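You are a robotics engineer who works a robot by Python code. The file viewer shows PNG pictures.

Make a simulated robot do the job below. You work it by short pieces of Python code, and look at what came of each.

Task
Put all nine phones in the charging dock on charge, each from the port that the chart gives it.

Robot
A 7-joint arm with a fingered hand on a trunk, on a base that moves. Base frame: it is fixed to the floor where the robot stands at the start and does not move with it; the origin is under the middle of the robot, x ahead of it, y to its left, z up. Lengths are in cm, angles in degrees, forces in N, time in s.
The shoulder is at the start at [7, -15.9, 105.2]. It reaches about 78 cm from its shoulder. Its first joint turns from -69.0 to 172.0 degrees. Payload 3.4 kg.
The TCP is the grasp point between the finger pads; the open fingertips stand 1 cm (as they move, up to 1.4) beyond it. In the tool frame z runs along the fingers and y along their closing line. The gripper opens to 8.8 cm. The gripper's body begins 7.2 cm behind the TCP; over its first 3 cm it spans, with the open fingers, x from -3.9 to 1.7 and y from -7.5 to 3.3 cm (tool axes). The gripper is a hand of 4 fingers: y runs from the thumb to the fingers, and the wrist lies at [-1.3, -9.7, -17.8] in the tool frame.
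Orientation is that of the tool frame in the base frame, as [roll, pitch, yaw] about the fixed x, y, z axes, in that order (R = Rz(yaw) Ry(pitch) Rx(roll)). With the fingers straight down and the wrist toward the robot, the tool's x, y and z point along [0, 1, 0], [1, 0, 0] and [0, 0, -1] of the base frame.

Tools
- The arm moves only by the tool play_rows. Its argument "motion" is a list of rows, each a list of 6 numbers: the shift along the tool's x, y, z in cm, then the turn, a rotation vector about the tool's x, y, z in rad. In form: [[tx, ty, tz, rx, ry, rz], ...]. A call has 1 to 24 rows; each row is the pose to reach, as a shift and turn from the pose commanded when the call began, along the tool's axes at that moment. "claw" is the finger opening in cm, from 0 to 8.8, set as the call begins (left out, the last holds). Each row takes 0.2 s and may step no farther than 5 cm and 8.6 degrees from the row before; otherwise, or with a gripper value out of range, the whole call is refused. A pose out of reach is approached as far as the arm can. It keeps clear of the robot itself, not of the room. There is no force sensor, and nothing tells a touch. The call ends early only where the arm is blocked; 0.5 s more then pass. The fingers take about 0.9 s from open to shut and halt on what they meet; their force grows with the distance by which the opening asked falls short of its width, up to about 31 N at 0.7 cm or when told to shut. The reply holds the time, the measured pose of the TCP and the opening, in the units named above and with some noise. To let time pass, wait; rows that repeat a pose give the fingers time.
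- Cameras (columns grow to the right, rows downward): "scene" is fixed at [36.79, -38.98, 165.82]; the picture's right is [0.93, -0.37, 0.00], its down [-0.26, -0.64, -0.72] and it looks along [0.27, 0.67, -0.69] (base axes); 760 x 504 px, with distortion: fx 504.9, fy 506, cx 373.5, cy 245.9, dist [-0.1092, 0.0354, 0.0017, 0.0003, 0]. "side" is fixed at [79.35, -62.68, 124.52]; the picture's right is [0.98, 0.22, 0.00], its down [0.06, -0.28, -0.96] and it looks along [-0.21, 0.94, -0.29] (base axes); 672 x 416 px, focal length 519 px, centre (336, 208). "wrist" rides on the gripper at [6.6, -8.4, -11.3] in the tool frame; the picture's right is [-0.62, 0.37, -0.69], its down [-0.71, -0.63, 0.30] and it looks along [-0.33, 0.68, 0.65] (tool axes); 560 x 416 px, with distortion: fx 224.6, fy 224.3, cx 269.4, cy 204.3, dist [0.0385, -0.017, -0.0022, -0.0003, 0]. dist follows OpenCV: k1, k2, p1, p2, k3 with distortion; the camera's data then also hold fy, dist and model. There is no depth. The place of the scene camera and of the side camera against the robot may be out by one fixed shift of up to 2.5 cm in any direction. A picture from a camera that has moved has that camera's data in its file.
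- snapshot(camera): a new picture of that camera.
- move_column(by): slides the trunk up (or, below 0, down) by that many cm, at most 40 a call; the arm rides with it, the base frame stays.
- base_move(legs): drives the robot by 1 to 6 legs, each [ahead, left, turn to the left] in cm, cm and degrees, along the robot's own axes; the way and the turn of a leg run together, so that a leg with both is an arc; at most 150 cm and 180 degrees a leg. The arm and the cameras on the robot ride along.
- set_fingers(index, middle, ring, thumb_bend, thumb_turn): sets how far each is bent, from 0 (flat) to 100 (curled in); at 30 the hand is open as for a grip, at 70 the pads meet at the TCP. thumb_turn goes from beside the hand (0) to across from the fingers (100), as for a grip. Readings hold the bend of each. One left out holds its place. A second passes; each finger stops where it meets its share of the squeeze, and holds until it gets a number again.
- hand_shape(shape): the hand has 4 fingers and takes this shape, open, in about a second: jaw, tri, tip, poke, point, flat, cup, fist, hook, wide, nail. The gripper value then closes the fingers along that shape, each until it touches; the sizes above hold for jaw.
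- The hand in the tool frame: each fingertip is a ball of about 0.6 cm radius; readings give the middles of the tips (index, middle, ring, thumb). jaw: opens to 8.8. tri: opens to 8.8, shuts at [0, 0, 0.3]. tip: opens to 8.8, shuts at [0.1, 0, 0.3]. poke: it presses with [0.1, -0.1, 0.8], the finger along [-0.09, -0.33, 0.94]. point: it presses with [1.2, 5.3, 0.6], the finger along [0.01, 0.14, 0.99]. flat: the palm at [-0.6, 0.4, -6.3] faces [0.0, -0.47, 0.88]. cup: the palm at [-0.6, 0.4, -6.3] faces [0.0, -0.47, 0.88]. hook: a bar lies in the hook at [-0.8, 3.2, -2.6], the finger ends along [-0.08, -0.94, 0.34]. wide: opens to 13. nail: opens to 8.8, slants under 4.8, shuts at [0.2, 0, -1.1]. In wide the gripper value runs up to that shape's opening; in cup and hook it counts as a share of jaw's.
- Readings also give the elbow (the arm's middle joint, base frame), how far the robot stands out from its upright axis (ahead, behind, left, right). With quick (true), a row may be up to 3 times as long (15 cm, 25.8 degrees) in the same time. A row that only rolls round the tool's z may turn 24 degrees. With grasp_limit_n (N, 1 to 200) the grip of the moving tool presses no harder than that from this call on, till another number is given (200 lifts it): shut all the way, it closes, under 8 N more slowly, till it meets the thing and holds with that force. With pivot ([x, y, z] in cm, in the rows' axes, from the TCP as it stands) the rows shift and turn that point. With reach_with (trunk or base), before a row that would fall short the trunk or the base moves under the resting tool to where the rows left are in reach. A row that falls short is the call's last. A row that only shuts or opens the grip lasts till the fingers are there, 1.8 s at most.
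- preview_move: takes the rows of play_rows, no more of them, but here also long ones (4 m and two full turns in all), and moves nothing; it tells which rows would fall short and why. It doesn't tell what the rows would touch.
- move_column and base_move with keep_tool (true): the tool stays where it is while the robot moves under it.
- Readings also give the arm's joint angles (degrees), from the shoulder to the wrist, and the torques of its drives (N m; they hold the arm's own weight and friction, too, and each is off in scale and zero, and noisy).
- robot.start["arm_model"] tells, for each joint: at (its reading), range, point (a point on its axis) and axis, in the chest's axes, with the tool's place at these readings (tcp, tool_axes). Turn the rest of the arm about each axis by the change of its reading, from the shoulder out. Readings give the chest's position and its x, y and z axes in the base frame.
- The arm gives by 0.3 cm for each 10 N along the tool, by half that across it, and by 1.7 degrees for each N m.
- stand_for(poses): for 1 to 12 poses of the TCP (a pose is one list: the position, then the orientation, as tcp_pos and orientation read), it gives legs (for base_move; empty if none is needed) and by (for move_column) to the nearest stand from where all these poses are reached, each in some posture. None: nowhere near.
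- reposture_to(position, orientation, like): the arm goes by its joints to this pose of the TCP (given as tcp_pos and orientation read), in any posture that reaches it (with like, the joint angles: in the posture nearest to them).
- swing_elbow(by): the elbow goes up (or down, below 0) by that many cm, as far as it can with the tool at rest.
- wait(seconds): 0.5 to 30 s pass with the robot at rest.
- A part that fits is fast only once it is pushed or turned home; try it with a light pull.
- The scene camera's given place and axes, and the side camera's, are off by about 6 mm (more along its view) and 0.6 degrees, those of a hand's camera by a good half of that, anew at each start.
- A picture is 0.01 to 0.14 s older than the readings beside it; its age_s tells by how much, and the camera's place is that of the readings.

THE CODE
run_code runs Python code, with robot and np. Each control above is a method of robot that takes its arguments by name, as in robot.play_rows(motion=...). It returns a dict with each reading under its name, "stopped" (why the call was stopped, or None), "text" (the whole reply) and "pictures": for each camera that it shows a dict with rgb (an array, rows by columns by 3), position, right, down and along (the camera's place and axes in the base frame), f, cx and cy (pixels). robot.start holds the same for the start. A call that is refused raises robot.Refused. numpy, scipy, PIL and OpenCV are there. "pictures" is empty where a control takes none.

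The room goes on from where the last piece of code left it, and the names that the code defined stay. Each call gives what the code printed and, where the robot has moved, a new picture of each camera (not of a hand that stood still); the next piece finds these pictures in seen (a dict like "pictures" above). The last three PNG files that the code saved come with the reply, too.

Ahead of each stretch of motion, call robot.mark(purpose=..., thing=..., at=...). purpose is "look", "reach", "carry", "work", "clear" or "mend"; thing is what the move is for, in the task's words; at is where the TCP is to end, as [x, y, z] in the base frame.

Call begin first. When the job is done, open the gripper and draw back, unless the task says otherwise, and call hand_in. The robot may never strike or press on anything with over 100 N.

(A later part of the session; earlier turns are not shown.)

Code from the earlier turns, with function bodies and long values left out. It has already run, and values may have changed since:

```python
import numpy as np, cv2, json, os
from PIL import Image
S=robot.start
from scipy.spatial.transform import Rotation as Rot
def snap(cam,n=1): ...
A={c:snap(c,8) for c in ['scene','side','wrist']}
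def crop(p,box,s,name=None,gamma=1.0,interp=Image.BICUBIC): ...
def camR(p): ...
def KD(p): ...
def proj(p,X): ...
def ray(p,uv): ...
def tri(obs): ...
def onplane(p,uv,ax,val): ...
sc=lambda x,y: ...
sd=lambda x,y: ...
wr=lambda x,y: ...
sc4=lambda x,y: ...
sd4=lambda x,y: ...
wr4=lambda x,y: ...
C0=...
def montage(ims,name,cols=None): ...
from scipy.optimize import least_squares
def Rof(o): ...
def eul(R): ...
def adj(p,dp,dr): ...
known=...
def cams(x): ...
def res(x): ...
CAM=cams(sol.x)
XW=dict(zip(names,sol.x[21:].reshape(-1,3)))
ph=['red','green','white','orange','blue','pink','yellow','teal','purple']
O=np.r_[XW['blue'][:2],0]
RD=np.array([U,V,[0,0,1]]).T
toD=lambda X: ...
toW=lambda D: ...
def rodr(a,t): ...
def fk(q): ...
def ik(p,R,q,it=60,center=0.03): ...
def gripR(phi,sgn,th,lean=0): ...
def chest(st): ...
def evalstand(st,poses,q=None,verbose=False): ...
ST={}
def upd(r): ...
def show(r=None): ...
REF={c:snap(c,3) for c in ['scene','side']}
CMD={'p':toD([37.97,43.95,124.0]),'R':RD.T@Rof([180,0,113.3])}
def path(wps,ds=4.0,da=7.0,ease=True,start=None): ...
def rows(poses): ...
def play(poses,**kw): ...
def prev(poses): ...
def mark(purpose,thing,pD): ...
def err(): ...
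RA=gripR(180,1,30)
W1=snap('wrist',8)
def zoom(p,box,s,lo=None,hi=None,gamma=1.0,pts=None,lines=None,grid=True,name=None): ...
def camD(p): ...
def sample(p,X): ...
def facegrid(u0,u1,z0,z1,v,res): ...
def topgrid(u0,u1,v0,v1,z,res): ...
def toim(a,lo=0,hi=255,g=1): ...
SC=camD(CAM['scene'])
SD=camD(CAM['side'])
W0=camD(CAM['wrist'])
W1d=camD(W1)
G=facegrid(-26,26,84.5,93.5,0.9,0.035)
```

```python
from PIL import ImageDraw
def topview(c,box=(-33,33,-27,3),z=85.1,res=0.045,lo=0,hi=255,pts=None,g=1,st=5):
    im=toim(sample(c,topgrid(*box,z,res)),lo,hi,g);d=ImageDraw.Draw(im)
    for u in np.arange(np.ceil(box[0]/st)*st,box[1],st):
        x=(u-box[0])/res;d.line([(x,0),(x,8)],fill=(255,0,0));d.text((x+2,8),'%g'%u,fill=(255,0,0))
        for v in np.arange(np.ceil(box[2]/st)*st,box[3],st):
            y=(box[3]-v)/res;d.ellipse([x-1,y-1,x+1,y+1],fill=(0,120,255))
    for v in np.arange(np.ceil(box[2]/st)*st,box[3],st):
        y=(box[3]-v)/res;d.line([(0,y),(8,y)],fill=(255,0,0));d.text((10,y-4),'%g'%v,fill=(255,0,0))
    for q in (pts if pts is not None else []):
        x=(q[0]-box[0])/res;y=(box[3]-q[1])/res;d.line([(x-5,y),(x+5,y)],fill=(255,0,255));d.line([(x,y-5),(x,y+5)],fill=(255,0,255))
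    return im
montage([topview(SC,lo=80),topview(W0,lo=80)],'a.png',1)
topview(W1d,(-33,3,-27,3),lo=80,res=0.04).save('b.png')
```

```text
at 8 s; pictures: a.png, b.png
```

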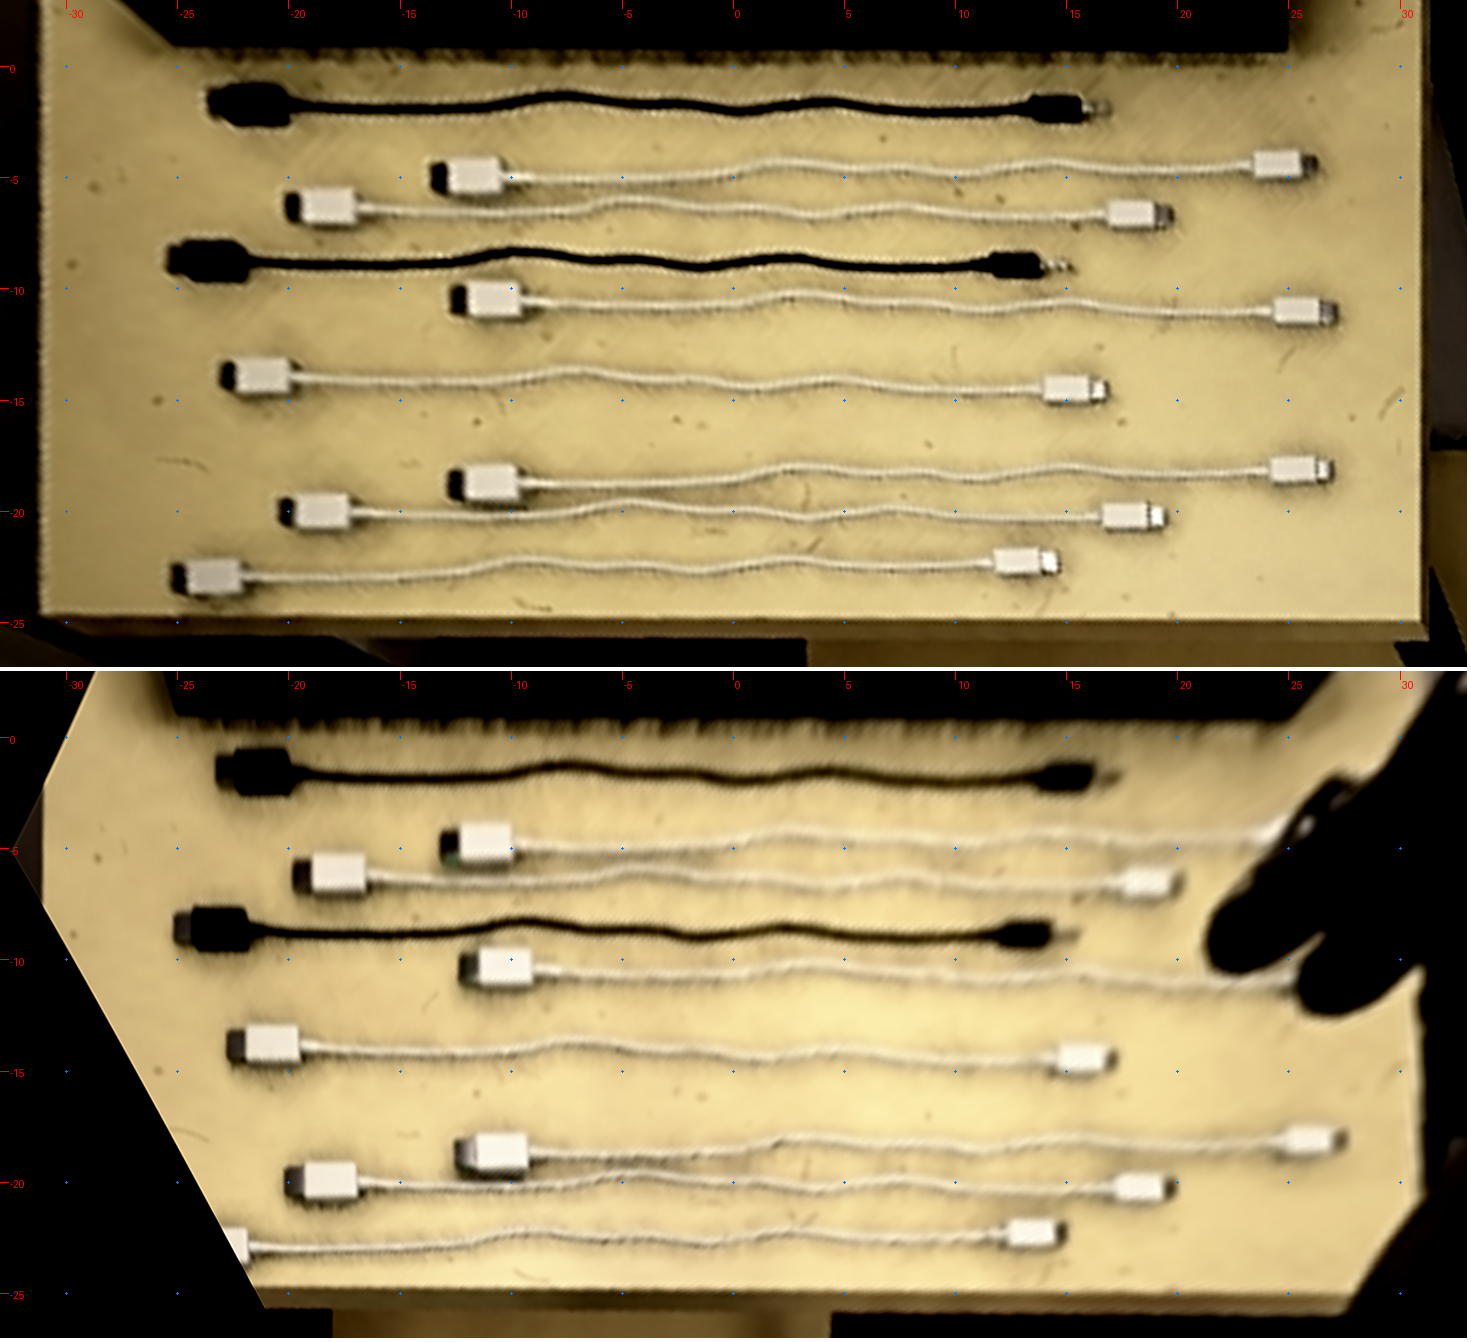

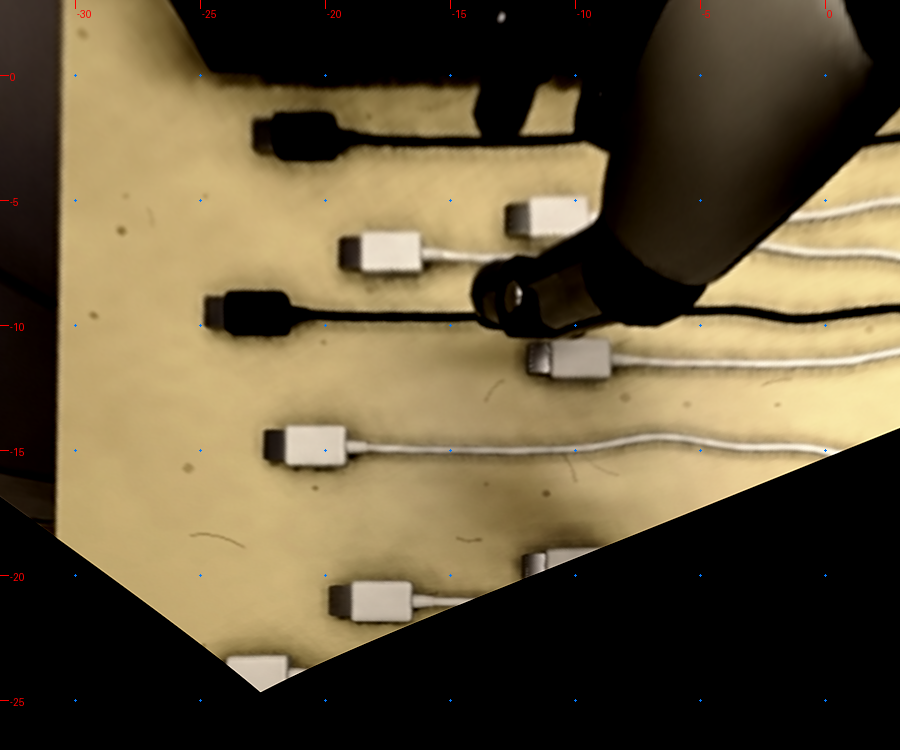

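```python
from scipy import ndimage as ndi
def meas_digit(c,X,dbg=None):
    X=np.array(X,float)
    for it in range(3):
        G=facegrid(X[0]-1.35,X[0]+1.35,X[2]-1.25,X[2]+1.25,X[1],0.04);a=sample(c,G);g=a.min(2)
        bg=np.percentile(g,35);fg=np.percentile(g,97);w=np.clip((g-bg)/(fg-bg+1e-6)-0.3,0,0.5)
        lab,n=ndi.label(ndi.binary_dilation(w>0,iterations=4))
        if n==0: return None
        k=1+np.argmax(ndi.sum(w,lab,range(1,n+1)));w=w*(lab==k)
        X=(G*w[...,None]).sum((0,1))/w.sum()
    if dbg is not None: dbg.append(toim(a,10,200))
    return proj(c,X)[0],X,w.sum()*2*.04**2,fg-bg
def meas_sock(c,X,dbg=None):
    X=np.array(X,float)
    for it in range(4):
        G=facegrid(X[0]-1.1,X[0]+1.1,X[2]-.45,X[2]+.45,X[1],0.025);a=sample(c,G)
        bg=np.median(np.concatenate([a[:,:12],a[:,-12:]],1),axis=1)[:,None]
        dv=np.linalg.norm(a-bg,axis=2);m=np.percentile(dv,92);w=np.clip(dv/m-0.35,0,0.25)
        lab,n=ndi.label(w>0);k=1+np.argmax(ndi.sum(w,lab,range(1,n+1)));mk=ndi.binary_fill_holes(lab==k);w=np.where(ndi.binary_erosion(mk,iterations=3),.25,w)*mk
        X=(G*w[...,None]).sum((0,1))/w.sum()
    if dbg is not None: dbg.append(toim(a))
    return proj(c,X)[0],X,w.sum()*4*.025**2,m
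def meas_speck(c,X,r=0.5,dbg=None):
    G=topgrid(X[0]-r-.5,X[0]+r+.5,X[1]-r-.5,X[1]+r+.5,X[2],0.04);a=sample(c,G);g=a.mean(2)
    dg=ndi.gaussian_filter(g,10)-ndi.gaussian_filter(g,2);dg[np.linalg.norm(G[...,:2]-np.array(X[:2]),axis=2)>r]=0
    i=np.unravel_index(dg.argmax(),dg.shape);lab,n=ndi.label(dg>dg[i]*.5);w=(dg-dg[i]*.5)*(lab==lab[i]);Y=(G*w[...,None]).sum((0,1))/(w.sum()+1e-9)
    if dbg is not None: dbg.append(toim(a,80,255))
    return proj(c,Y)[0],Y,dg[i]
OBS=[] # (view,landmark,uv,sigma)
dbg=[]
VW={'scene':SC,'side':SD,'w0':camD(A['wrist']),'w1':W1d}
for vn,c,ks,dz in [('scene',SC,range(2,10),0),('side',SD,[1,4,5,6,7,8,9],0),('w0',W0,range(1,10),0),('w1',W1d,[1,2],-.7)]:
    for k in ks:
        m=meas_digit(c,(5*(k-5),.9,89.6+dz),dbg);print(vn,k,m[1],round(m[2],2));OBS.append((vn,'d%d'%k,m[0],.25 if vn[0]=='w' else .4))
for vn,c,ks,dz in [('scene',SC,ph[2:],0),('side',SD,['white','orange','blue','yellow','teal','purple'],0),('w0',W0,ph[:8],0),('w1',W1d,ph[:2],-.5)]:
    for k in ks:
        m=meas_sock(c,toD(XW[k])+[0,0,dz],dbg);print(vn,k,m[1],round(m[2],2));OBS.append((vn,k,m[0],.3 if vn[0]=='w' else .5))
SP=[(-28.7,-5.5), (-29.7,-8.9), (-25.9,-15.0), (-11.5,-16.0), (-2.5,-15.9), (-1.3,-16.2), (8.7,-16.0), (6.7,-3.2), (10.1,-5.6), (16.4,-12.6), (27.9,-15.8), (10.8,-13.6), (-30.3,2.4)]
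for vn,c,ks,off in [('scene',SC,range(13),(0,0)),('w0',W0,[0,1,2,3,4,5,6],(0,0)),('w1',W1d,[0,1,2,3,12],(.45,-.75))]:
    for k in ks:
        m=meas_speck(c,(SP[k][0]+off[0],SP[k][1]+off[1],85.1),dbg=dbg);print(vn,k,m[1],round(m[2],1));OBS.append((vn,'s%d'%k,m[0],.25))
montage(dbg,'a.png',15)
```

```text
scene 2 [-15.23   0.9   89.71] 1.57
scene 3 [-10.1    0.9   90.54] 2.01
scene 4 [-5.16  0.9  89.56] 1.3
scene 5 [-0.18  0.9  89.67] 1.49
scene 6 [ 4.7   0.9  89.52] 1.53
scene 7 [ 9.85  0.9  89.66] 1.09
scene 8 [14.85  0.9  89.51] 1.58
scene 9 [19.88  0.9  89.44] 1.6
side 1 [-20.56   0.9   89.65] 1.36
side 4 [-5.54  0.9  89.7 ] 1.09
side 5 [-0.65  0.9  89.73] 1.18
side 6 [ 4.4   0.9  89.55] 1.16
side 7 [ 9.41  0.9  89.72] 1.07
side 8 [14.4   0.9  89.56] 1.19
side 9 [19.46  0.9  89.52] 1.23
w0 1 [-20.12   0.9   89.63] 1.23
w0 2 [-15.08   0.9   89.75] 1.49
w0 3 [-9.95  0.9  89.69] 1.58
w0 4 [-4.94  0.9  89.67] 1.59
w0 5 [ 0.06  0.9  89.7 ] 1.84
w0 6 [ 5.01  0.9  89.6 ] 1.96
w0 7 [10.18  0.9  89.77] 1.26
w0 8 [15.21  0.9  89.63] 2.09
w0 9 [20.31  0.9  89.62] 2.0
w1 1 [-19.96   0.9   88.94] 1.2
w1 2 [-14.75   0.9   88.95] 1.44
scene white [-9.6   0.   92.48] 0.42
scene orange [-4.74 -0.12 97.96] 0.66
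scene blue [ 0.1   0.   92.35] 1.08
scene pink [ 4.81  0.01 97.97] 0.33
scene yellow [ 9.59  0.02 92.34] 0.51
scene teal [14.41 -0.08 98.04] 0.82
scene purple [19.23 -0.06 92.37] 1.02
side white [-9.56  0.   92.49] 0.51
side orange [-4.78 -0.12 98.02] 0.47
side blue [-0.03  0.   92.46] 0.83
side yellow [ 9.61  0.02 92.35] 0.43
side teal [14.48 -0.08 98.  ] 0.82
side purple [19.28 -0.06 92.36] 0.8
w0 red [-19.2   -0.06  92.57] 0.71
w0 green [-14.42  -0.02  98.11] 0.91
w0 white [-9.63  0.   92.45] 0.33
w0 orange [-4.75 -0.12 98.05] 0.64
w0 blue [-0.02  0.   92.41] 0.96
w0 pink [ 4.8   0.01 98.03] 0.34
w0 yellow [ 9.67  0.02 92.39] 0.61
w0 teal [14.44 -0.08 98.04] 0.76
w1 red [-19.04  -0.06  91.92] 0.79
w1 green [-14.12  -0.02  97.67] 0.82
scene 0 [-28.76  -5.44  85.1 ] 16.4
scene 1 [-29.77  -8.92  85.1 ] 17.5
scene 2 [-25.9  -15.03  85.1 ] 21.6
scene 3 [-11.53 -16.    85.1 ] 27.5
scene 4 [ -2.54 -15.9   85.1 ] 23.4
scene 5 [ -1.42 -16.16  85.1 ] 13.3
scene 6 [  8.4  -15.62  85.1 ] 0.4
scene 7 [ 6.74 -3.24 85.1 ] 21.0
scene 8 [10.13 -5.68 85.1 ] 24.7
scene 9 [ 16.49 -12.63  85.1 ] 15.8
scene 10 [ 27.86 -15.81  85.1 ] 16.1
scene 11 [ 10.98 -14.    85.1 ] 8.9
scene 12 [-30.36   2.48  85.1 ] 9.2
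w0 0 [-28.59  -5.44  85.1 ] 21.8
w0 1 [-29.64  -8.83  85.1 ] 6.3
w0 2 [-25.86 -14.98  85.1 ] 17.1
w0 3 [-11.54 -16.02  85.1 ] 15.8
w0 4 [ -2.55 -15.93  85.1 ] 9.4
w0 5 [ -1.41 -16.18  85.1 ] 12.0
w0 6 [  8.34 -15.79  85.1 ] 0.3
w1 0 [-28.14  -6.23  85.1 ] 30.5
w1 1 [-29.25  -9.62  85.1 ] 22.9
w1 2 [-25.47 -15.72  85.1 ] 21.2
w1 3 [-11.15 -16.75  85.1 ] 20.7
w1 12 [-29.68   1.64  85.1 ] 13.9
at 8 s; pictures: a.png
```

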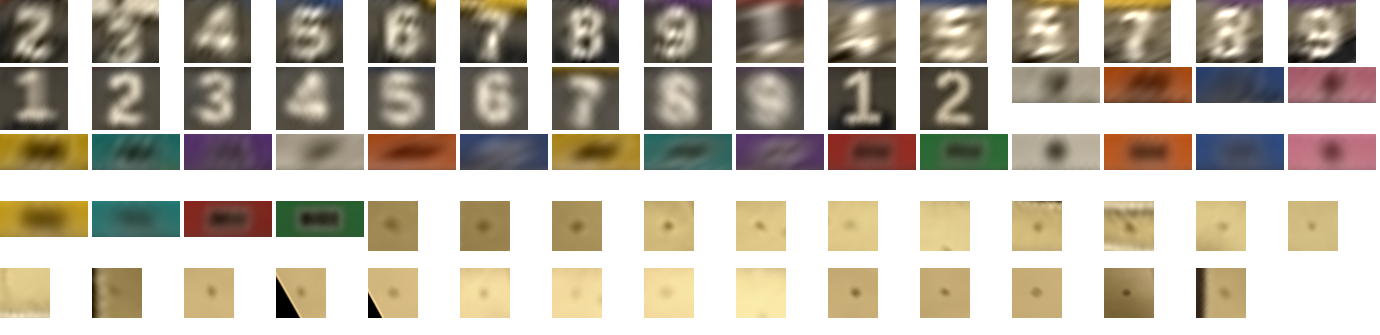

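```python
OBS=[o for o in OBS if (o[0],o[1]) not in [('scene','d3'),('side','d1'),('scene','s6'),('w0','s6'),('scene','s11'),('w0','s1'),('scene','s7'),('scene','s8'),('scene','s9'),('scene','s10')]]
for k,(a,b,c) in C0.items():
    if k[0] in 'AB' or k.startswith('dock'):
        for vn,uv in zip(['scene','side','w0'],(a,b,c)):
            if uv is not None: OBS.append((vn,k,uv,.6 if k[0]=='d' else .9))
OBS.append(('w1','dockBL',np.array((198.2,183.0)),.4))
RAW={'scene':dict(A['scene']),'side':dict(A['side']),'w0':A['wrist'],'w1':W1}   # world frame, uncorrected
TIPOBS=[]  # (tool xyz, uv)
# nominal camera in tool frame
Rt=Rof(S['orientation']);CT={'position':Rt.T@(A['wrist']['position']-np.array(S['tcp_pos'])),**{k:Rt.T@A['wrist'][k] for k in('right','down','along')},**{k:A['wrist'][k] for k in ('f','fy','cx','cy','dist')}}
Rt1=Rof(ST['orientation']);print(CT,Rt1.T@(W1['position']-np.array(ST['tcp_pos'])),Rt1.T@W1['along'])
def hecorr(c,he):
    R=camR(c);q=dict(c);q['position']=c['position']+R@he[:3];q['right'],q['down'],q['along']=(R@Rot.from_rotvec(np.radians(he[3:])).as_matrix()).T;return q
def bundle(verbose=True):
    wv=[v for v in RAW if v[0]=='w'];sp=sorted({o[1] for o in OBS if o[1][0]=='s'});fr=sorted({o[1] for o in OBS if o[1][0] in 'AB' or o[1].startswith('dock')})
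    base={v:camD({k:x for k,x in RAW[v].items()}) for v in RAW}
    for b in base.values(): b.pop('avg');b.pop('rgb')
    def first(n,z):
        o=[o for o in OBS if o[1]==n][0];return onplane(CAMD[o[0]],o[2],2,z)
    P0={'T':np.zeros(3),'sh':np.zeros(3),'scene':np.zeros(6),'side':np.zeros(6),'he':np.zeros(6),'g':np.array([.7,85.1,92.4,98,89.6,4.8,5.0]),'ds':np.zeros(27),'dd':np.zeros(18),'w':np.zeros(6*len(wv)),
        'sp':np.array([first(n,85.1)[:2] for n in sp]).ravel(),'fr':np.array([first(n,85.5) for n in fr]).ravel()}
    ks=list(P0);ix=np.cumsum([0]+[len(P0[k]) for k in ks]);un=lambda x:{k:x[ix[i]:ix[i+1]] for i,k in enumerate(ks)}
    def model(P):
        vf,zt,zl,zu,zd,pp,pd=P['g'];L={};ds=P['ds'].reshape(9,3);dd=P['dd'].reshape(9,2)
        for i,k in enumerate(ph): L[k]=np.array([pp*(i-4),0,zu if i%2 else zl])+ds[i];L['d%d'%(i+1)]=np.array([pd*(i-4)+dd[i,0],vf,zd+dd[i,1]])
        for n,q in zip(sp,P['sp'].reshape(-1,2)): L[n]=np.r_[q,zt]
        for n,q in zip(fr,P['fr'].reshape(-1,3)): L[n]=q
        C={n:adj(base[n],P['sh']+P[n][:3],P[n][3:]) for n in('scene','side')}
        for n,w in zip(wv,P['w'].reshape(-1,6)): C[n]=adj(hecorr(base[n],P['he']),w[:3],w[3:])
        return L,C,rodr([0,0,1],np.radians(P['T'][2])),np.r_[P['T'][:2],0]
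    byv={v:[o for o in OBS if o[0]==v] for v in RAW}
    def res(x):
        P=un(x);L,C,Rm,tm=model(P);r=[]
        for v,os_ in byv.items():
            if os_: r.append(((proj(C[v],np.array([L[o[1]] for o in os_])@Rm.T+tm)-np.array([o[2] for o in os_]))/np.array([o[3] for o in os_])[:,None]).ravel())
        for n,Xk,uv in known: r.append((proj(C[n],toD(Xk))[0]-uv)/1.2)
        ct=hecorr(CT,P['he'])
        for Xt,uv in TIPOBS: r.append((proj(ct,Xt)[0]-uv)/.6)
        s6=np.array([.5]*3+[.5]*3)
        r+=[P['sh']/1.5,P['scene']/s6,P['side']/s6,P['he']/np.array([.25,.25,.35,.35,.35,.35]),(P['ds'].reshape(9,3)/[.05,.05,.015]).ravel(),(P['dd'].reshape(9,2)/[.05,.08]).ravel(),(P['w'].reshape(-1,6)/[.15,.15,.15,.1,.1,.1]).ravel()]
        vf,zt=P['g'][:2]
        r.append((L['dockBL']-[-L['dockBR'][0],vf,zt])/.05);r.append((L['dockBR'][1:]-[vf,zt])/.05)
        for c_ in 'AB':
            zs=np.array([L[n][2] for n in fr if n[0]==c_]);r.append((zs-zs.mean())/.06)
        return np.concatenate(r)
    s=least_squares(res,np.concatenate([P0[k] for k in ks]),loss='soft_l1',f_scale=2,x_scale='jac',max_nfev=40);P=un(s.x);L,C,Rm,tm=model(P)
    sd_=un(np.sqrt(np.diag(np.linalg.pinv(s.jac.T@s.jac))))
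    if verbose:
        for k in ('T','sh','he','g','w'): print(k,np.round(P[k],3).tolist(),'+-',sd_[k])
        for v,os_ in byv.items():
            e=proj(C[v],np.array([L[o[1]] for o in os_])@Rm.T+tm)-np.array([o[2] for o in os_]);print(v,'rms',np.sqrt((e**2).mean()).round(2),[(o[1],x.round(1).tolist()) for o,x in zip(os_,e) if np.abs(x).max()>2.5*o[3]])
    return P,L,C,Rm,tm
CAMD={'scene':SC,'side':SD,'w0':W0,'w1':W1d}
P_,L_,C_,Rm,tm=bundle()
print({k:v.round(2).tolist() for k,v in L_.items() if k in ph or k[0]=='d'})
ct=hecorr(CT,P_['he'])
circ=lambda c,X,r:[proj(c,X+r*(np.cos(a)*c['right']+np.sin(a)*c['down']))[0] for a in np.linspace(0,2*np.pi,30)]
tp=np.array(ST['fingertips'])
montage([zoom(W1,(225,205,305,300),9,hi=200,lines=[circ(ct,tp[0],.6),circ(ct,tp[3],.6)]),zoom(A['wrist'],(190,290,270,360),9,hi=160,lines=[circ(ct,np.array(S['fingertips'][3]),.6)])],'a.png')
```

```text
{'position': array([  6.47,  -8.33, -11.23]), 'right': array([-0.62,  0.37, -0.69]), 'down': array([-0.71, -0.63,  0.3 ]), 'along': array([-0.33,  0.68,  0.65]), 'f': 224.6, 'fy': 224.3, 'cx': 269.4, 'cy': 204.3, 'dist': array([ 0.04, -0.02, -0.  , -0.  ,  0.  ])} [  6.44  -8.44 -10.98] [-0.32  0.68  0.66]
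T [0.147, -0.122, -0.09] +- [0.22 0.24 0.23]
sh [0.735, -1.268, 0.28] +- [0.56 0.45 0.44]
he [-0.023, -0.157, 0.445, 0.36, -0.11, -0.089] +- [0.18 0.16 0.16 0.21 0.16 0.17]
g [0.677, 85.062, 92.239, 97.848, 89.684, 4.807, 5.006] +- [0.04 0.21 0.19 0.18 0.2  0.03 0.03]
w [-0.01, 0.071, -0.07, -0.011, -0.014, 0.057, 0.029, 0.018, 0.022, -0.004, 0.028, -0.032] +- [0.13 0.13 0.13 0.09 0.09 0.09 0.12 0.13 0.12 0.1  0.09 0.09]
scene rms 0.21 []
side rms 0.25 []
w0 rms 0.2 []
w1 rms 0.08 []
{'red': [-19.23, 0.01, 92.24], 'd1': [-20.05, 0.68, 89.61], 'green': [-14.42, 0.02, 97.85], 'd2': [-15.04, 0.68, 89.67], 'white': [-9.62, -0.0, 92.24], 'd3': [-9.97, 0.68, 89.66], 'orange': [-4.77, -0.05, 97.84], 'd4': [-4.98, 0.68, 89.67], 'blue': [0.0, -0.0, 92.24], 'd5': [-0.01, 0.68, 89.73], 'pink': [4.8, 0.01, 97.85], 'd6': [4.95, 0.68, 89.64], 'yellow': [9.62, 0.01, 92.24], 'd7': [10.01, 0.68, 89.8], 'teal': [14.41, -0.0, 97.85], 'd8': [15.01, 0.68, 89.7], 'purple': [19.23, -0.0, 92.24], 'd9': [20.03, 0.68, 89.69], 'dockBL': [-24.9, 0.73, 85.08], 'dockBR': [24.9, 0.72, 85.07]}
at 8 s; pictures: a.png
```

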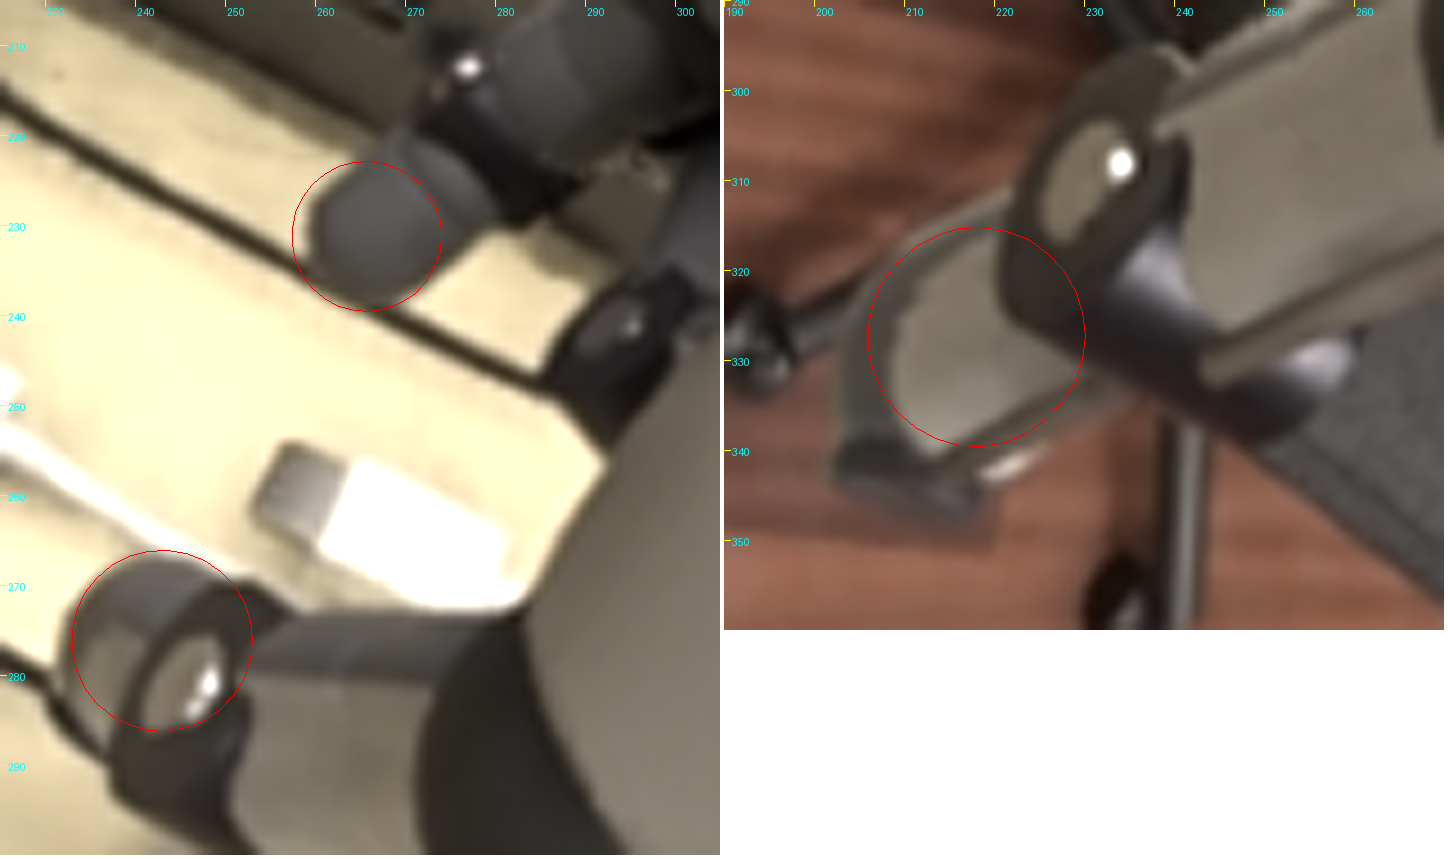

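```python
CT['position']=np.array([6.6,-8.4,-11.3])
TIPOBS+=[(tp[0],np.array([267.2,231.0])),(tp[3],np.array([241.8,276.8]))]
def rebase():
    global O,RD,HE,LM,GEO,SC,SD,ct
    P,L,C,Rm,tm=bundle()
    # move the dock frame onto the model frame
    CMD['p']=Rm.T@(CMD['p']-tm);CMD['R']=Rm.T@CMD['R']
    O=O+RD@tm;RD=RD@Rm
    for n,c in C.items():
        c['position']=Rm.T@(c['position']-tm)
        for k in('right','down','along'): c[k]=Rm.T@c[k]
        src=REF[n] if n in REF else RAW[n];c['avg']=src['avg'];c['rgb']=src['rgb'];CAMD[n]=c
    HE=P['he'];LM=L;GEO=P['g'];SC=CAMD['scene'];SD=CAMD['side'];ct=hecorr(CT,HE)
    ST['p']=toD(ST['tcp_pos']);ST['R']=RD.T@Rof(ST['orientation'])
rebase()
def tcp_of(c):
    R=camR(c)@camR(ct).T;return c['position']-R@ct['position'],R
print(tcp_of(CAMD['w1'])[0],CMD['p'],ST['p'])
def prism(x0,x1,w,h,r=0.0,w1=None,h1=None):
    """list of (vertices, label): plug frame x forward, z up"""
    w1=w if w1 is None else w1;h1=h if h1 is None else h1
    if r>0:
        o=[]
        for cx,cy,a0 in [(x1-r,w/2-r,0),(x0+r,w/2-r,90),(x0+r,-w/2+r,180),(x1-r,-w/2+r,270)]:
            for a in np.radians(a0+np.array([0,45,90])): o.append((cx+r*np.cos(a),cy+r*np.sin(a)))
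        o=np.array(o);T=np.c_[o,np.full(len(o),h/2)];B=np.c_[o,np.full(len(o),-h/2)]
    else:
        T=np.array([(x1,w1/2,h1/2),(x0,w/2,h/2),(x0,-w/2,h/2),(x1,-w1/2,h1/2)]);B=T*[1,1,-1]
    F=[(T,'t'),(B[::-1],'b')];n=len(T)
    for i in range(n):
        j=(i+1)%n;q=np.array([T[i],B[i],B[j],T[j]]);nn=np.cross(q[1]-q[0],q[2]-q[1])
        F.append((q,('f' if nn[0]>0 else 'r') if abs(nn[0])>abs(nn[1]) else 's'))
    return F
def cyl(x0,x1,r0,r1=None,n=12):
    r1=r0 if r1 is None else r1;a=np.arange(n)*2*np.pi/n
    A_=np.c_[np.full(n,x0),r0*np.cos(a),r0*np.sin(a)];B_=np.c_[np.full(n,x1),r1*np.cos(a),r1*np.sin(a)]
    return [(A_[::-1],'r'),(B_,'f')]+[(np.array([A_[i],A_[(i+1)%n],B_[(i+1)%n],B_[i]]),'c%d'%(i//2)) for i in range(n)]
DIM={'A':dict(L=2.4,W=1.6,H=0.8,sl=1.0,sw=1.2,sh=0.45,rr=0.27,rl=0.75)}
def parts(kind,d=None):
    d=d or DIM[kind];L=d['L']
    body=cyl(-L,0,d['W']/2) if kind=='R' else prism(-L,0,d['W'],d['H'],0.12)
    shell=cyl(0,d['sl'],d['sw']/2) if kind=='R' else prism(0,d['sl'],d['sw'],d['sh'])
    return [('relief',cyl(-L-d['rl'],-L,d['rr']*.72,d['rr'])),('body',body),('shell',shell)]
def faces2d(c,kind,p,R,d=None):
    out=[];ps=parts(kind,d);xc=(R.T@(c['position']-p))[0];L=(d or DIM[kind])['L']
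    order=[0,1,2] if xc>0 else [2,1,0] if xc<-L else [0,2,1]
    for i in order:
        nm,F=ps[i]
        for q,lb in F:
            Q=q@R.T+p;nn=np.cross(Q[1]-Q[0],Q[2]-Q[1])
            if nn@(c['position']-Q[0])>0: out.append((nm+lb,Q))
    uv=proj(c,np.concatenate([o[1] for o in out]));k=np.cumsum([0]+[len(o[1]) for o in out])
    return [(o[0],uv[k[i]:k[i+1]]) for i,o in enumerate(out)]
def render(c,kind,p,R,box,d=None,ss=2,sig=0.75):
    x0,y0,x1,y1=box;xx,yy=np.meshgrid(x0+(np.arange((x1-x0)*ss)+.5)/ss,y0+(np.arange((y1-y0)*ss)+.5)/ss);lay={}
    cur=None;grp=[]
    def flush():
        if not grp: return
        tot=sum(m for _,m in grp);cov=np.clip(tot,0,1)
        for k in lay: lay[k]=lay[k]*(1-cov)
        for k,m in grp: lay[k]=lay.get(k,0)+m*cov/np.maximum(tot,1e-9)
        grp.clear()
    for lb,q in faces2d(c,kind,p,R,d):
        if lb[:4]!=cur: flush();cur=lb[:4]
        e=np.roll(q,-1,0)-q;ar=np.sum(q[:,0]*e[:,1]-q[:,1]*e[:,0]);ln=np.linalg.norm(e,axis=1)+1e-9;m=np.ones_like(xx)
        dmin=np.full_like(xx,1e9)
        for a,b,l in zip(q,e,ln): dmin=np.minimum(dmin,np.sign(ar)*(b[0]*(yy-a[1])-b[1]*(xx-a[0]))/l)
        m=np.clip(dmin*ss+.5,0,1);s=m.sum()/ss/ss
        if s>abs(ar)/2: m*=abs(ar)/2/s
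        grp.append((lb,m))
    flush()
    dn=lambda m,s:ndi.gaussian_filter(m,s*ss).reshape(y1-y0,ss,x1-x0,ss).mean((1,3))
    sil=sum(lay.values())
    return {k:dn(m,sig) for k,m in lay.items()},dn(sil,sig),dn(ndi.gaussian_filter(sil,2.5*ss)*(1-sil),sig)
def pbox(c,kind,p,R,m=6):
    uv=np.concatenate([q for _,q in faces2d(c,kind,p,R)]);h,w=c['avg'].shape[:2]
    return (max(0,int(uv[:,0].min())-m),max(0,int(uv[:,1].min())-m),min(w,int(uv[:,0].max())+m+1),min(h,int(uv[:,1].max())+m+1))
def photores(c,kind,p,R,box,mask,d=None,sig=0.75):
    lay,sil,halo=render(c,kind,p,R,box,d,sig=sig);x0,y0,x1,y1=box;I=c['avg'][y0:y1,x0:x1]
    yy,xx=np.mgrid[-1:1:(y1-y0)*1j,-1:1:(x1-x0)*1j];bg=1-sil
    B=[bg,bg*xx,bg*yy,halo]+list(lay.values())
    for k in ('bodyt','shellt'):
        if k in lay: B+=[lay[k]*xx*.3,lay[k]*yy*.3]
    B=np.stack([b[mask] for b in B],1);Y=I[mask];w=np.ones(len(Y))
    for it in range(2):
        Bw=B*w[:,None];co=np.linalg.solve(Bw.T@B+1e-2*np.eye(B.shape[1]),Bw.T@Y);r=Y-B@co;w=1/np.sqrt(1+(r**2).mean(1)/64)
    return r.ravel()
def pmask(c,kind,p,R,box,excl=None,grow=4):
    _,sil,_=render(c,kind,p,R,box);m=ndi.binary_dilation(sil>.3,iterations=grow)
    if excl is not None: m&=~excl[box[1]:box[3],box[0]:box[2]]
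    return m
def Rz(a): return rodr([0,0,1],np.radians(a))
def wire(c,kind,p,R,col=(255,0,0)): return [(np.r_[q,q[:1]],col) for lb,q in faces2d(c,kind,p,R) if lb in('bodyt','shellt','bodyf','shellf','bodyr','reliefr','shellr')]
ZT=GEO[1]
items=[('A2',(-19.1,-20.5,180)),('A4',(-21.7,-14.3,180)),('A7',(-18.8,-6.65,180)),('A6',(-24.1,-9.1,180))]
keys=['L','W','H','sl','sw','sh','rr','rl']
x=np.r_[[DIM['A'][k] for k in keys],np.array([i[1] for i in items]).ravel(),0]
for rnd,sg in enumerate((1.5,.8,.8)):
    def unp(x):
        d=dict(zip(keys,x[:8]));return d,[(np.array([a[0],a[1],ZT+x[-1]+d['H']/2]),Rz(a[2])) for a in x[8:-1].reshape(-1,3)]
    d,ps=unp(x);jobs=[]
    for i,(p,R) in enumerate(ps):
        for vn in('w0','w1'):
            c=CAMD[vn];bx=pbox(c,'A',p,R);jobs.append((c,i,bx,pmask(c,'A',p,R,bx,grow=3)))
    def f(x):
        d,ps=unp(x);return np.concatenate([photores(c,'A',*ps[i],bx,m,d,sig=sg)/8 for c,i,bx,m in jobs]+[[x[-1]/.005,(x[5]-.45)/.003]])
    x=least_squares(f,x,loss='soft_l1',diff_step=None,x_scale=np.r_[[.1]*8,[.1,.1,2]*4,.1],max_nfev=12).x;print(x)
d,ps=unp(x);DIM['A'].update(d)
zoom(CAMD['w1'],(70,215,240,416),7,lines=sum([wire(CAMD['w1'],'A',*q) for q in ps],[]),name='a.png')
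```

```text
T [0.206, -0.091, -0.068] +- [0.15 0.22 0.22]
sh [0.79, -1.231, 0.287] +- [0.55 0.45 0.44]
he [0.043, -0.1, 0.606, 0.357, -0.149, -0.111] +- [0.06 0.07 0.14 0.2  0.15 0.17]
g [0.677, 85.0, 92.175, 97.783, 89.618, 4.806, 5.005] +- [0.04 0.2  0.18 0.16 0.19 0.03 0.03]
w [-0.077, 0.073, -0.049, 0.001, -0.017, 0.064, 0.025, -0.037, 0.09, -0.008, 0.034, -0.041] +- [0.13 0.11 0.12 0.09 0.09 0.09 0.12 0.13 0.12 0.1  0.09 0.09]
scene rms 0.21 []
side rms 0.25 []
w0 rms 0.21 []
w1 rms 0.08 []
[-13.13 -11.    96.12] [-13.19 -10.92  96.  ] [-13.09 -10.91  96.4 ]
[  2.4    1.61   0.33   0.73   1.19   0.45   0.34   1.2  -19.08 -20.39 180.53 -21.71 -14.38 179.51 -18.83  -6.82 179.75 -24.1   -9.13 180.53   0.15]
[  2.3    1.54   0.61   0.84   1.2    0.45   0.33   1.06 -19.   -20.4  180.26 -21.61 -14.37 179.99 -18.74  -6.83 180.4  -24.    -9.15 180.15   0.01]
[  2.3    1.54   0.62   0.84   1.2    0.45   0.33   1.14 -19.   -20.4  180.29 -21.61 -14.37 179.98 -18.74  -6.83 180.24 -24.    -9.14 180.07   0.  ]
at 8 s; pictures: a.png
```

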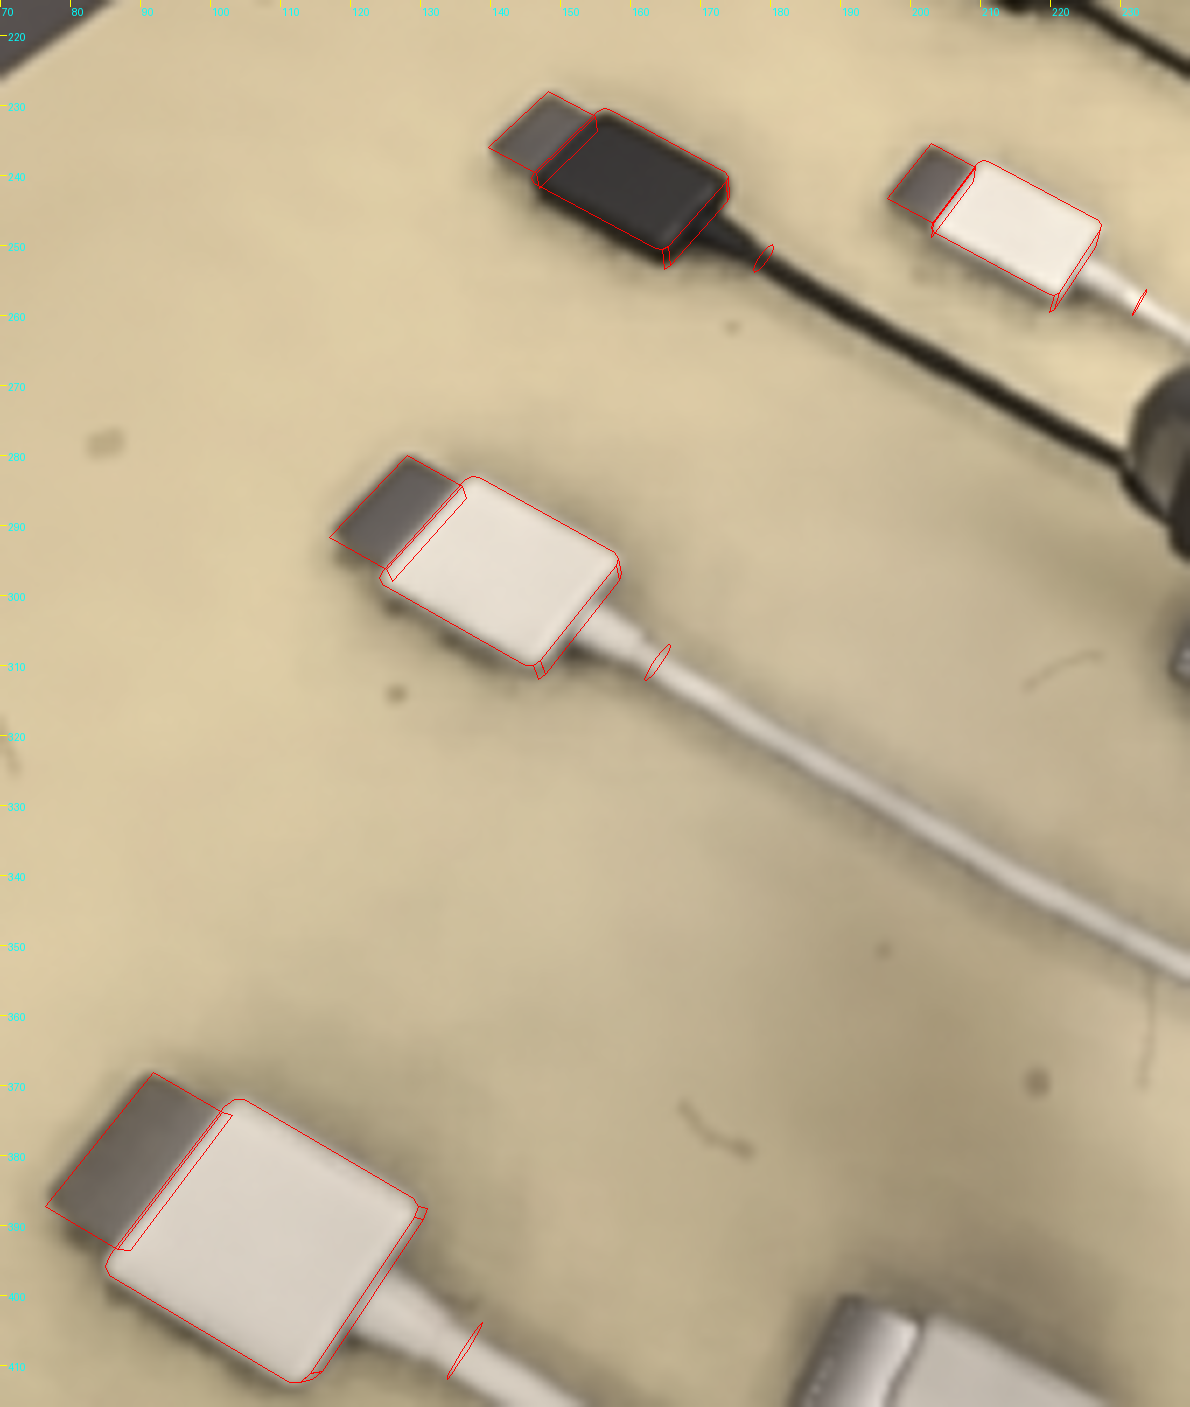

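```python
DIM['A'].update(L=2.3,W=1.56,H=0.72,sl=0.85,rl=0.9,rr=0.3)
def wsnap(n=6):
    raw=snap('wrist',n);raw.pop('all');c=hecorr(camD(raw),HE);c['raw']=raw;c['st']=dict(ST);c['cmd']=(CMD['p'].copy(),CMD['R'].copy());return c
PINCH=np.array([0.05,0,0.3])
def grasp_pose(pf,yaw,sgn,th,back,h,lean=1.5):
    """pf: body's front centre on the table; h: height of the tip centres over the table"""
    R=gripR(yaw,sgn,th,lean);c=np.array([pf[0],pf[1],ZT+h])-back*Rz(yaw)[:,0]
    return c-R@PINCH,R
pA2=(-19.0,-20.4);yA2=180.3
g=grasp_pose(pA2,yA2,1,30,1.4,0.55);print(g[0])
mark('reach','USB plug of the cable for port 9',g[0])
play(path([(g[0]+[0.3,0.5,4.5],g[1]),(g[0]+[0,0,1.5],g[1])],ds=3));show();err()
W2=wsnap();print(tcp_of(W2)[0]-CMD['p'])
zoom(W2,(150,150,330,330),6,lines=wire(W2,'A',np.r_[pA2,ZT+.36],Rz(yA2)),name='a.png')
```

```text
[-17.41 -20.4   85.79]
t 9.6 tcpD [-17.48 -20.35  87.57] ori [178.5, -30.1, 112.7] open 2.9 stopped None 
 q [91.4, 57.8, 53.4, 132.0, 10.7, 42.6, -54.2] tau [8.85, -0.68, 4.15, 0.56, -0.42, -0.11, -0.13] 
 tips [[0.05, 1.84, 0.35], [-0.82, -0.31, -3.91], [-2.1, -0.55, -4.7], [0.03, -1.97, 0.23]] bend [57.0, 93.0, 95.0, 56.0, 100.0] elbow [ 17.55 -36.61 116.18] chest [7.47, 18.46, 117.44]
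meas-cmd [-0.07  0.05  0.28] [-0.2   0.11  0.18]
[-0.18 -0.11  0.21]
at 10 s; pictures: scene, wrist, side, a.png
```

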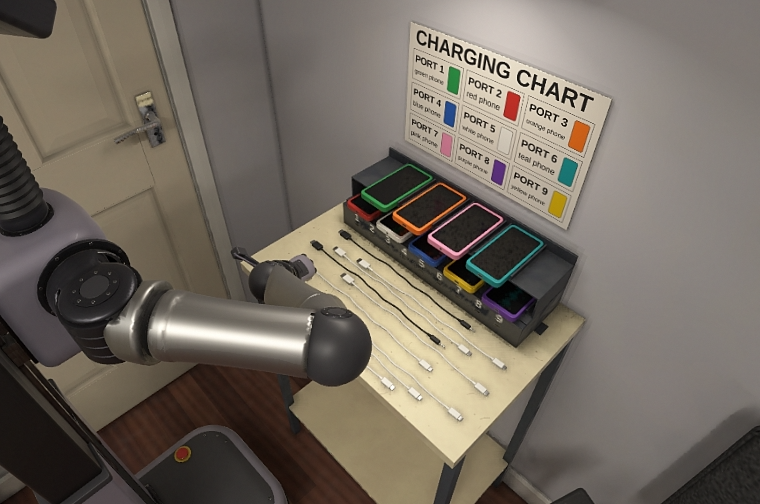

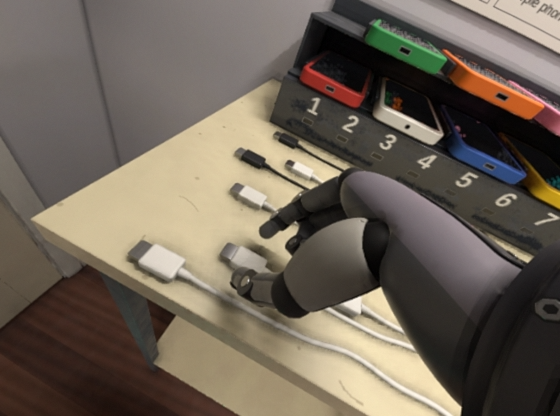

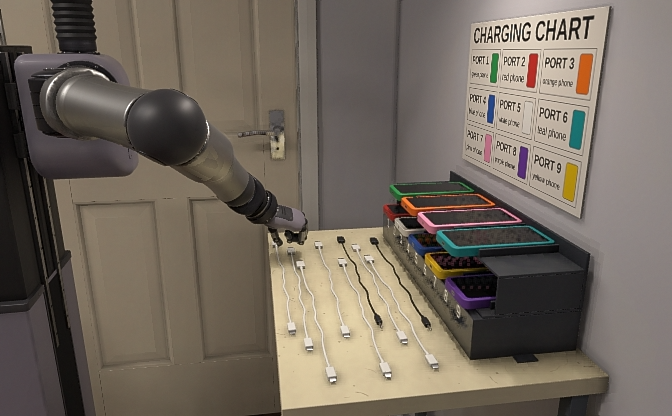

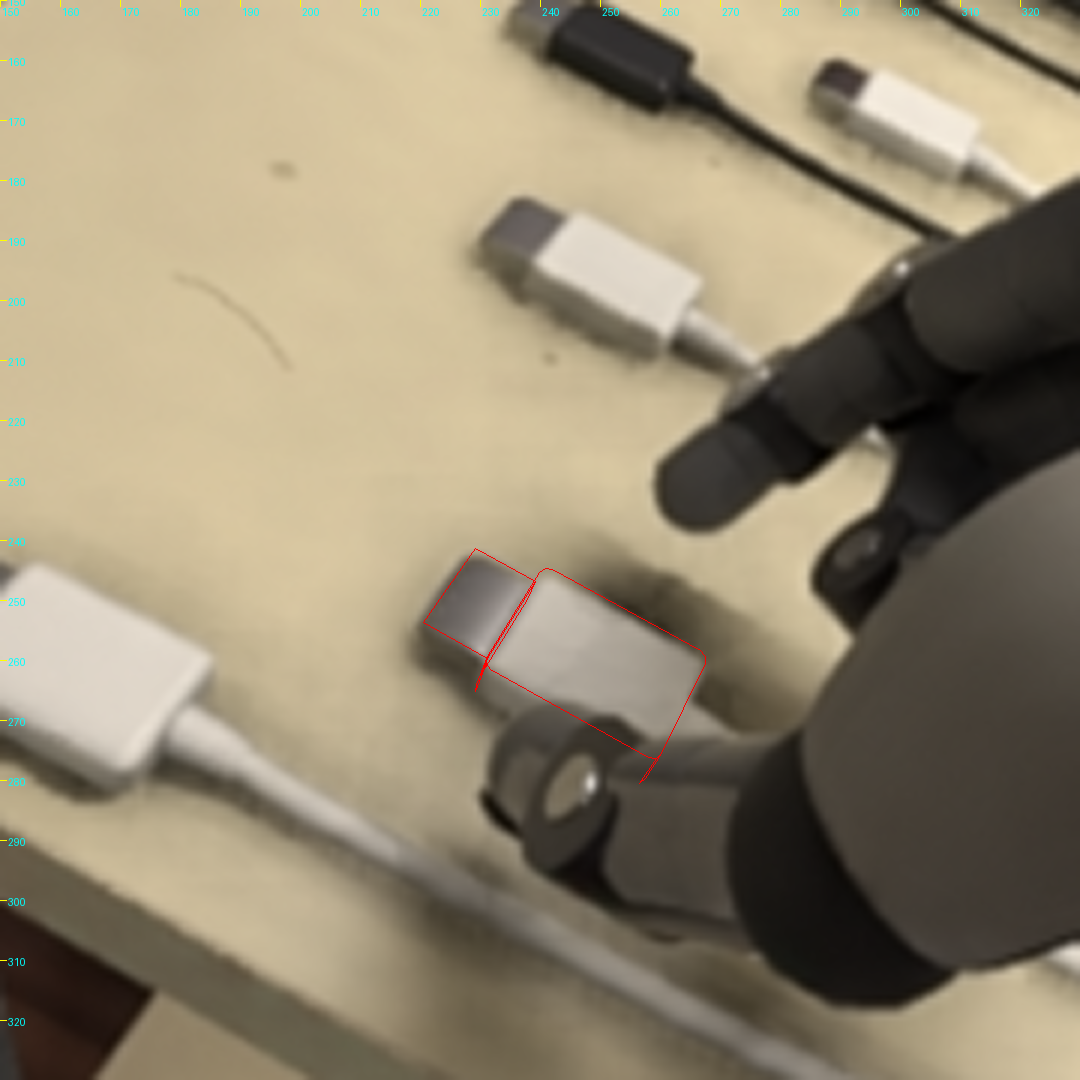

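```python
def polymask(pts,grow=0):
    m=np.zeros((416,560),np.uint8);cv2.fillPoly(m,[np.array(pts,np.int32)],1)
    return ndi.binary_dilation(m>0,iterations=grow) if grow else m>0
HAND=polymask([(250,228),(278,205),(298,190),(338,173),(352,166),(385,174),(430,197),(522,262),(560,238),(560,416),(463,416),(455,385),(410,340),(380,288),(305,312),(290,319),(268,308),(236,294),(228,280),(235,258)],3)
def visible(c,X,ru,rz,plane='face'):
    o=np.array([(a*ru,0,b*rz) if plane=='face' else (a*ru,b*rz,0) for a in(-1,0,1) for b in(-1,0,1)]);Q=np.array(X)+o
    d=Q-c['position']
    if (d@c['along']<0.5*np.linalg.norm(d,axis=1)).any(): return False
    uv=proj(c,Q)
    if (uv<2).any() or (uv[:,0]>557).any() or (uv[:,1]>413).any(): return False
    return not HAND[uv[:,1].astype(int),uv[:,0].astype(int)].any()
def observe(c,skip=(),dbg=None,specks=True):
    ob=[]
    for n,X in LM.items():
        if n in skip: continue
        d=c['position']-X;dist=np.linalg.norm(d)
        try:
            if n[0]=='d' and len(n)==2:
                if -d[1]/dist<.25 or dist>45 or not visible(c,X,.85,1.05): continue
                m=meas_digit(c,X,dbg);sg=.2
                if m[3]<35 or not .8<m[2]<2.3: continue
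            elif n in ph:
                if -d[1]/dist<.25 or dist>45 or not visible(c,X,.8,.4): continue
                m=meas_sock(c,X,dbg);sg=.3
            elif n[0]=='s' and specks:
                if d[2]/dist<.3 or dist>35 or not visible(c,X,.6,.6,'top'): continue
                m=meas_speck(c,X,dbg=dbg);sg=.25
                if m[2]<9: continue
            else: continue
        except Exception as e: continue
        if np.isfinite(m[0]).all() and np.linalg.norm(m[1]-X)<.8: ob.append((n,m[0],sg))
    return ob
def localize(c,skip=(),verbose=True,dbg=None):
    c0=c
    for it in range(2):
        ob=observe(c,skip,dbg if it else None);X=np.array([LM[o[0]] for o in ob]);uv=np.array([o[1] for o in ob]);sg=np.array([o[2] for o in ob])[:,None]
        lite={k:v for k,v in c0.items() if k in('position','right','down','along','f','fy','cx','cy','dist')}
        f=lambda x:np.r_[((proj(adj(lite,x[:3],x[3:]),X)-uv)/sg).ravel(),x[:3]/.15,x[3:]/.12]
        s=least_squares(f,np.zeros(6),loss='soft_l1');s=least_squares(f,s.x,loss='cauchy',f_scale=1.5);c=adj(c0,s.x[:3],s.x[3:])
    e=np.linalg.norm(proj(c,X)-uv,axis=1);sd_=np.sqrt(np.diag(np.linalg.inv(s.jac.T@s.jac)))
    if verbose: print('loc',s.x,'+-',sd_[:3],{o[0]:round(float(a),1) for o,a in zip(ob,e)})
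    c['obs']=[o for o,a in zip(ob,e) if a<4*o[2]];c['tcp']=tcp_of(c)
    if verbose and 'cmd' in c: print('tcp',c['tcp'][0],'vis-cmd',c['tcp'][0]-c['cmd'][0],np.degrees(Rot.from_matrix(c['tcp'][1]@c['cmd'][1].T).as_rotvec()))
    return c
def addview(name,c):
    RAW[name]=c['raw'];CAMD[name]=c
    for n,uv,sg in c['obs']: OBS.append((name,n,uv,sg))
dbg=[];W2=localize(W2,dbg=dbg);montage(dbg,'b.png',12)
addview('w2',W2);OBS.append(('w1','s20',np.array([126.6,314.0]),.3));OBS.append(('w2','s20',np.array([241.6,209.5]),.3))
rebase()
G=facegrid(-23,7,84.8,91.3,GEO[0],0.02)
ims=[]
for vn in('w2','w1','w0'):
    im=toim(sample(CAMD[vn],G),15,130);d=ImageDraw.Draw(im)
    for k in range(6): d.line([((3+5*k)/.02,0),((3+5*k)/.02,150)],fill=(255,0,0));d.line([((3+5*k)/.02,250),((3+5*k)/.02,325)],fill=(255,0,0));d.line([((4.5+5*k)/.02,(91.3-87.4)/.02),((6.5+5*k)/.02,(91.3-87.4)/.02)],fill=(255,0,0))
    ims.append(im)
montage(ims,'a.png',1)
```

```text
loc [-0.02  0.03  0.07  0.04  0.08 -0.1 ] +- [0.05 0.03 0.05] {'red': 0.1, 'd1': 0.4, 'green': 0.2, 'd2': 0.1, 'white': 0.2, 'd3': 0.1, 'orange': 0.6, 'd4': 0.3, 'blue': 0.2, 'd5': 0.2, 'd6': 0.3, 's0': 0.2, 's1': 0.1, 's2': 0.2}
tcp [-17.6  -20.47  87.57] vis-cmd [-0.2  -0.07  0.28] [-0.14  0.05  0.18]
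T [-0.011, 0.017, 0.035] +- [0.14 0.2  0.21]
sh [0.829, -1.234, 0.317] +- [0.53 0.44 0.43]
he [0.045, -0.086, 0.603, 0.418, -0.154, -0.083] +- [0.06 0.06 0.13 0.18 0.14 0.15]
g [0.698, 84.961, 92.174, 97.787, 89.597, 4.808, 5.006] +- [0.03 0.18 0.16 0.14 0.17 0.03 0.03]
w [-0.072, 0.064, -0.072, -0.017, -0.037, 0.073, 0.009, -0.024, 0.074, -0.024, 0.004, -0.028, -0.003, 0.023, 0.057, 0.027, 0.063, -0.021] +- [0.12 0.1  0.12 0.09 0.08 0.09 0.1  0.11 0.1  0.09 0.08 0.08 0.1  0.09 0.1  0.09 0.08 0.08]
scene rms 0.2 []
side rms 0.26 []
w0 rms 0.21 []
w1 rms 0.09 []
w2 rms 0.08 []
at 10 s; pictures: b.png, a.png
```

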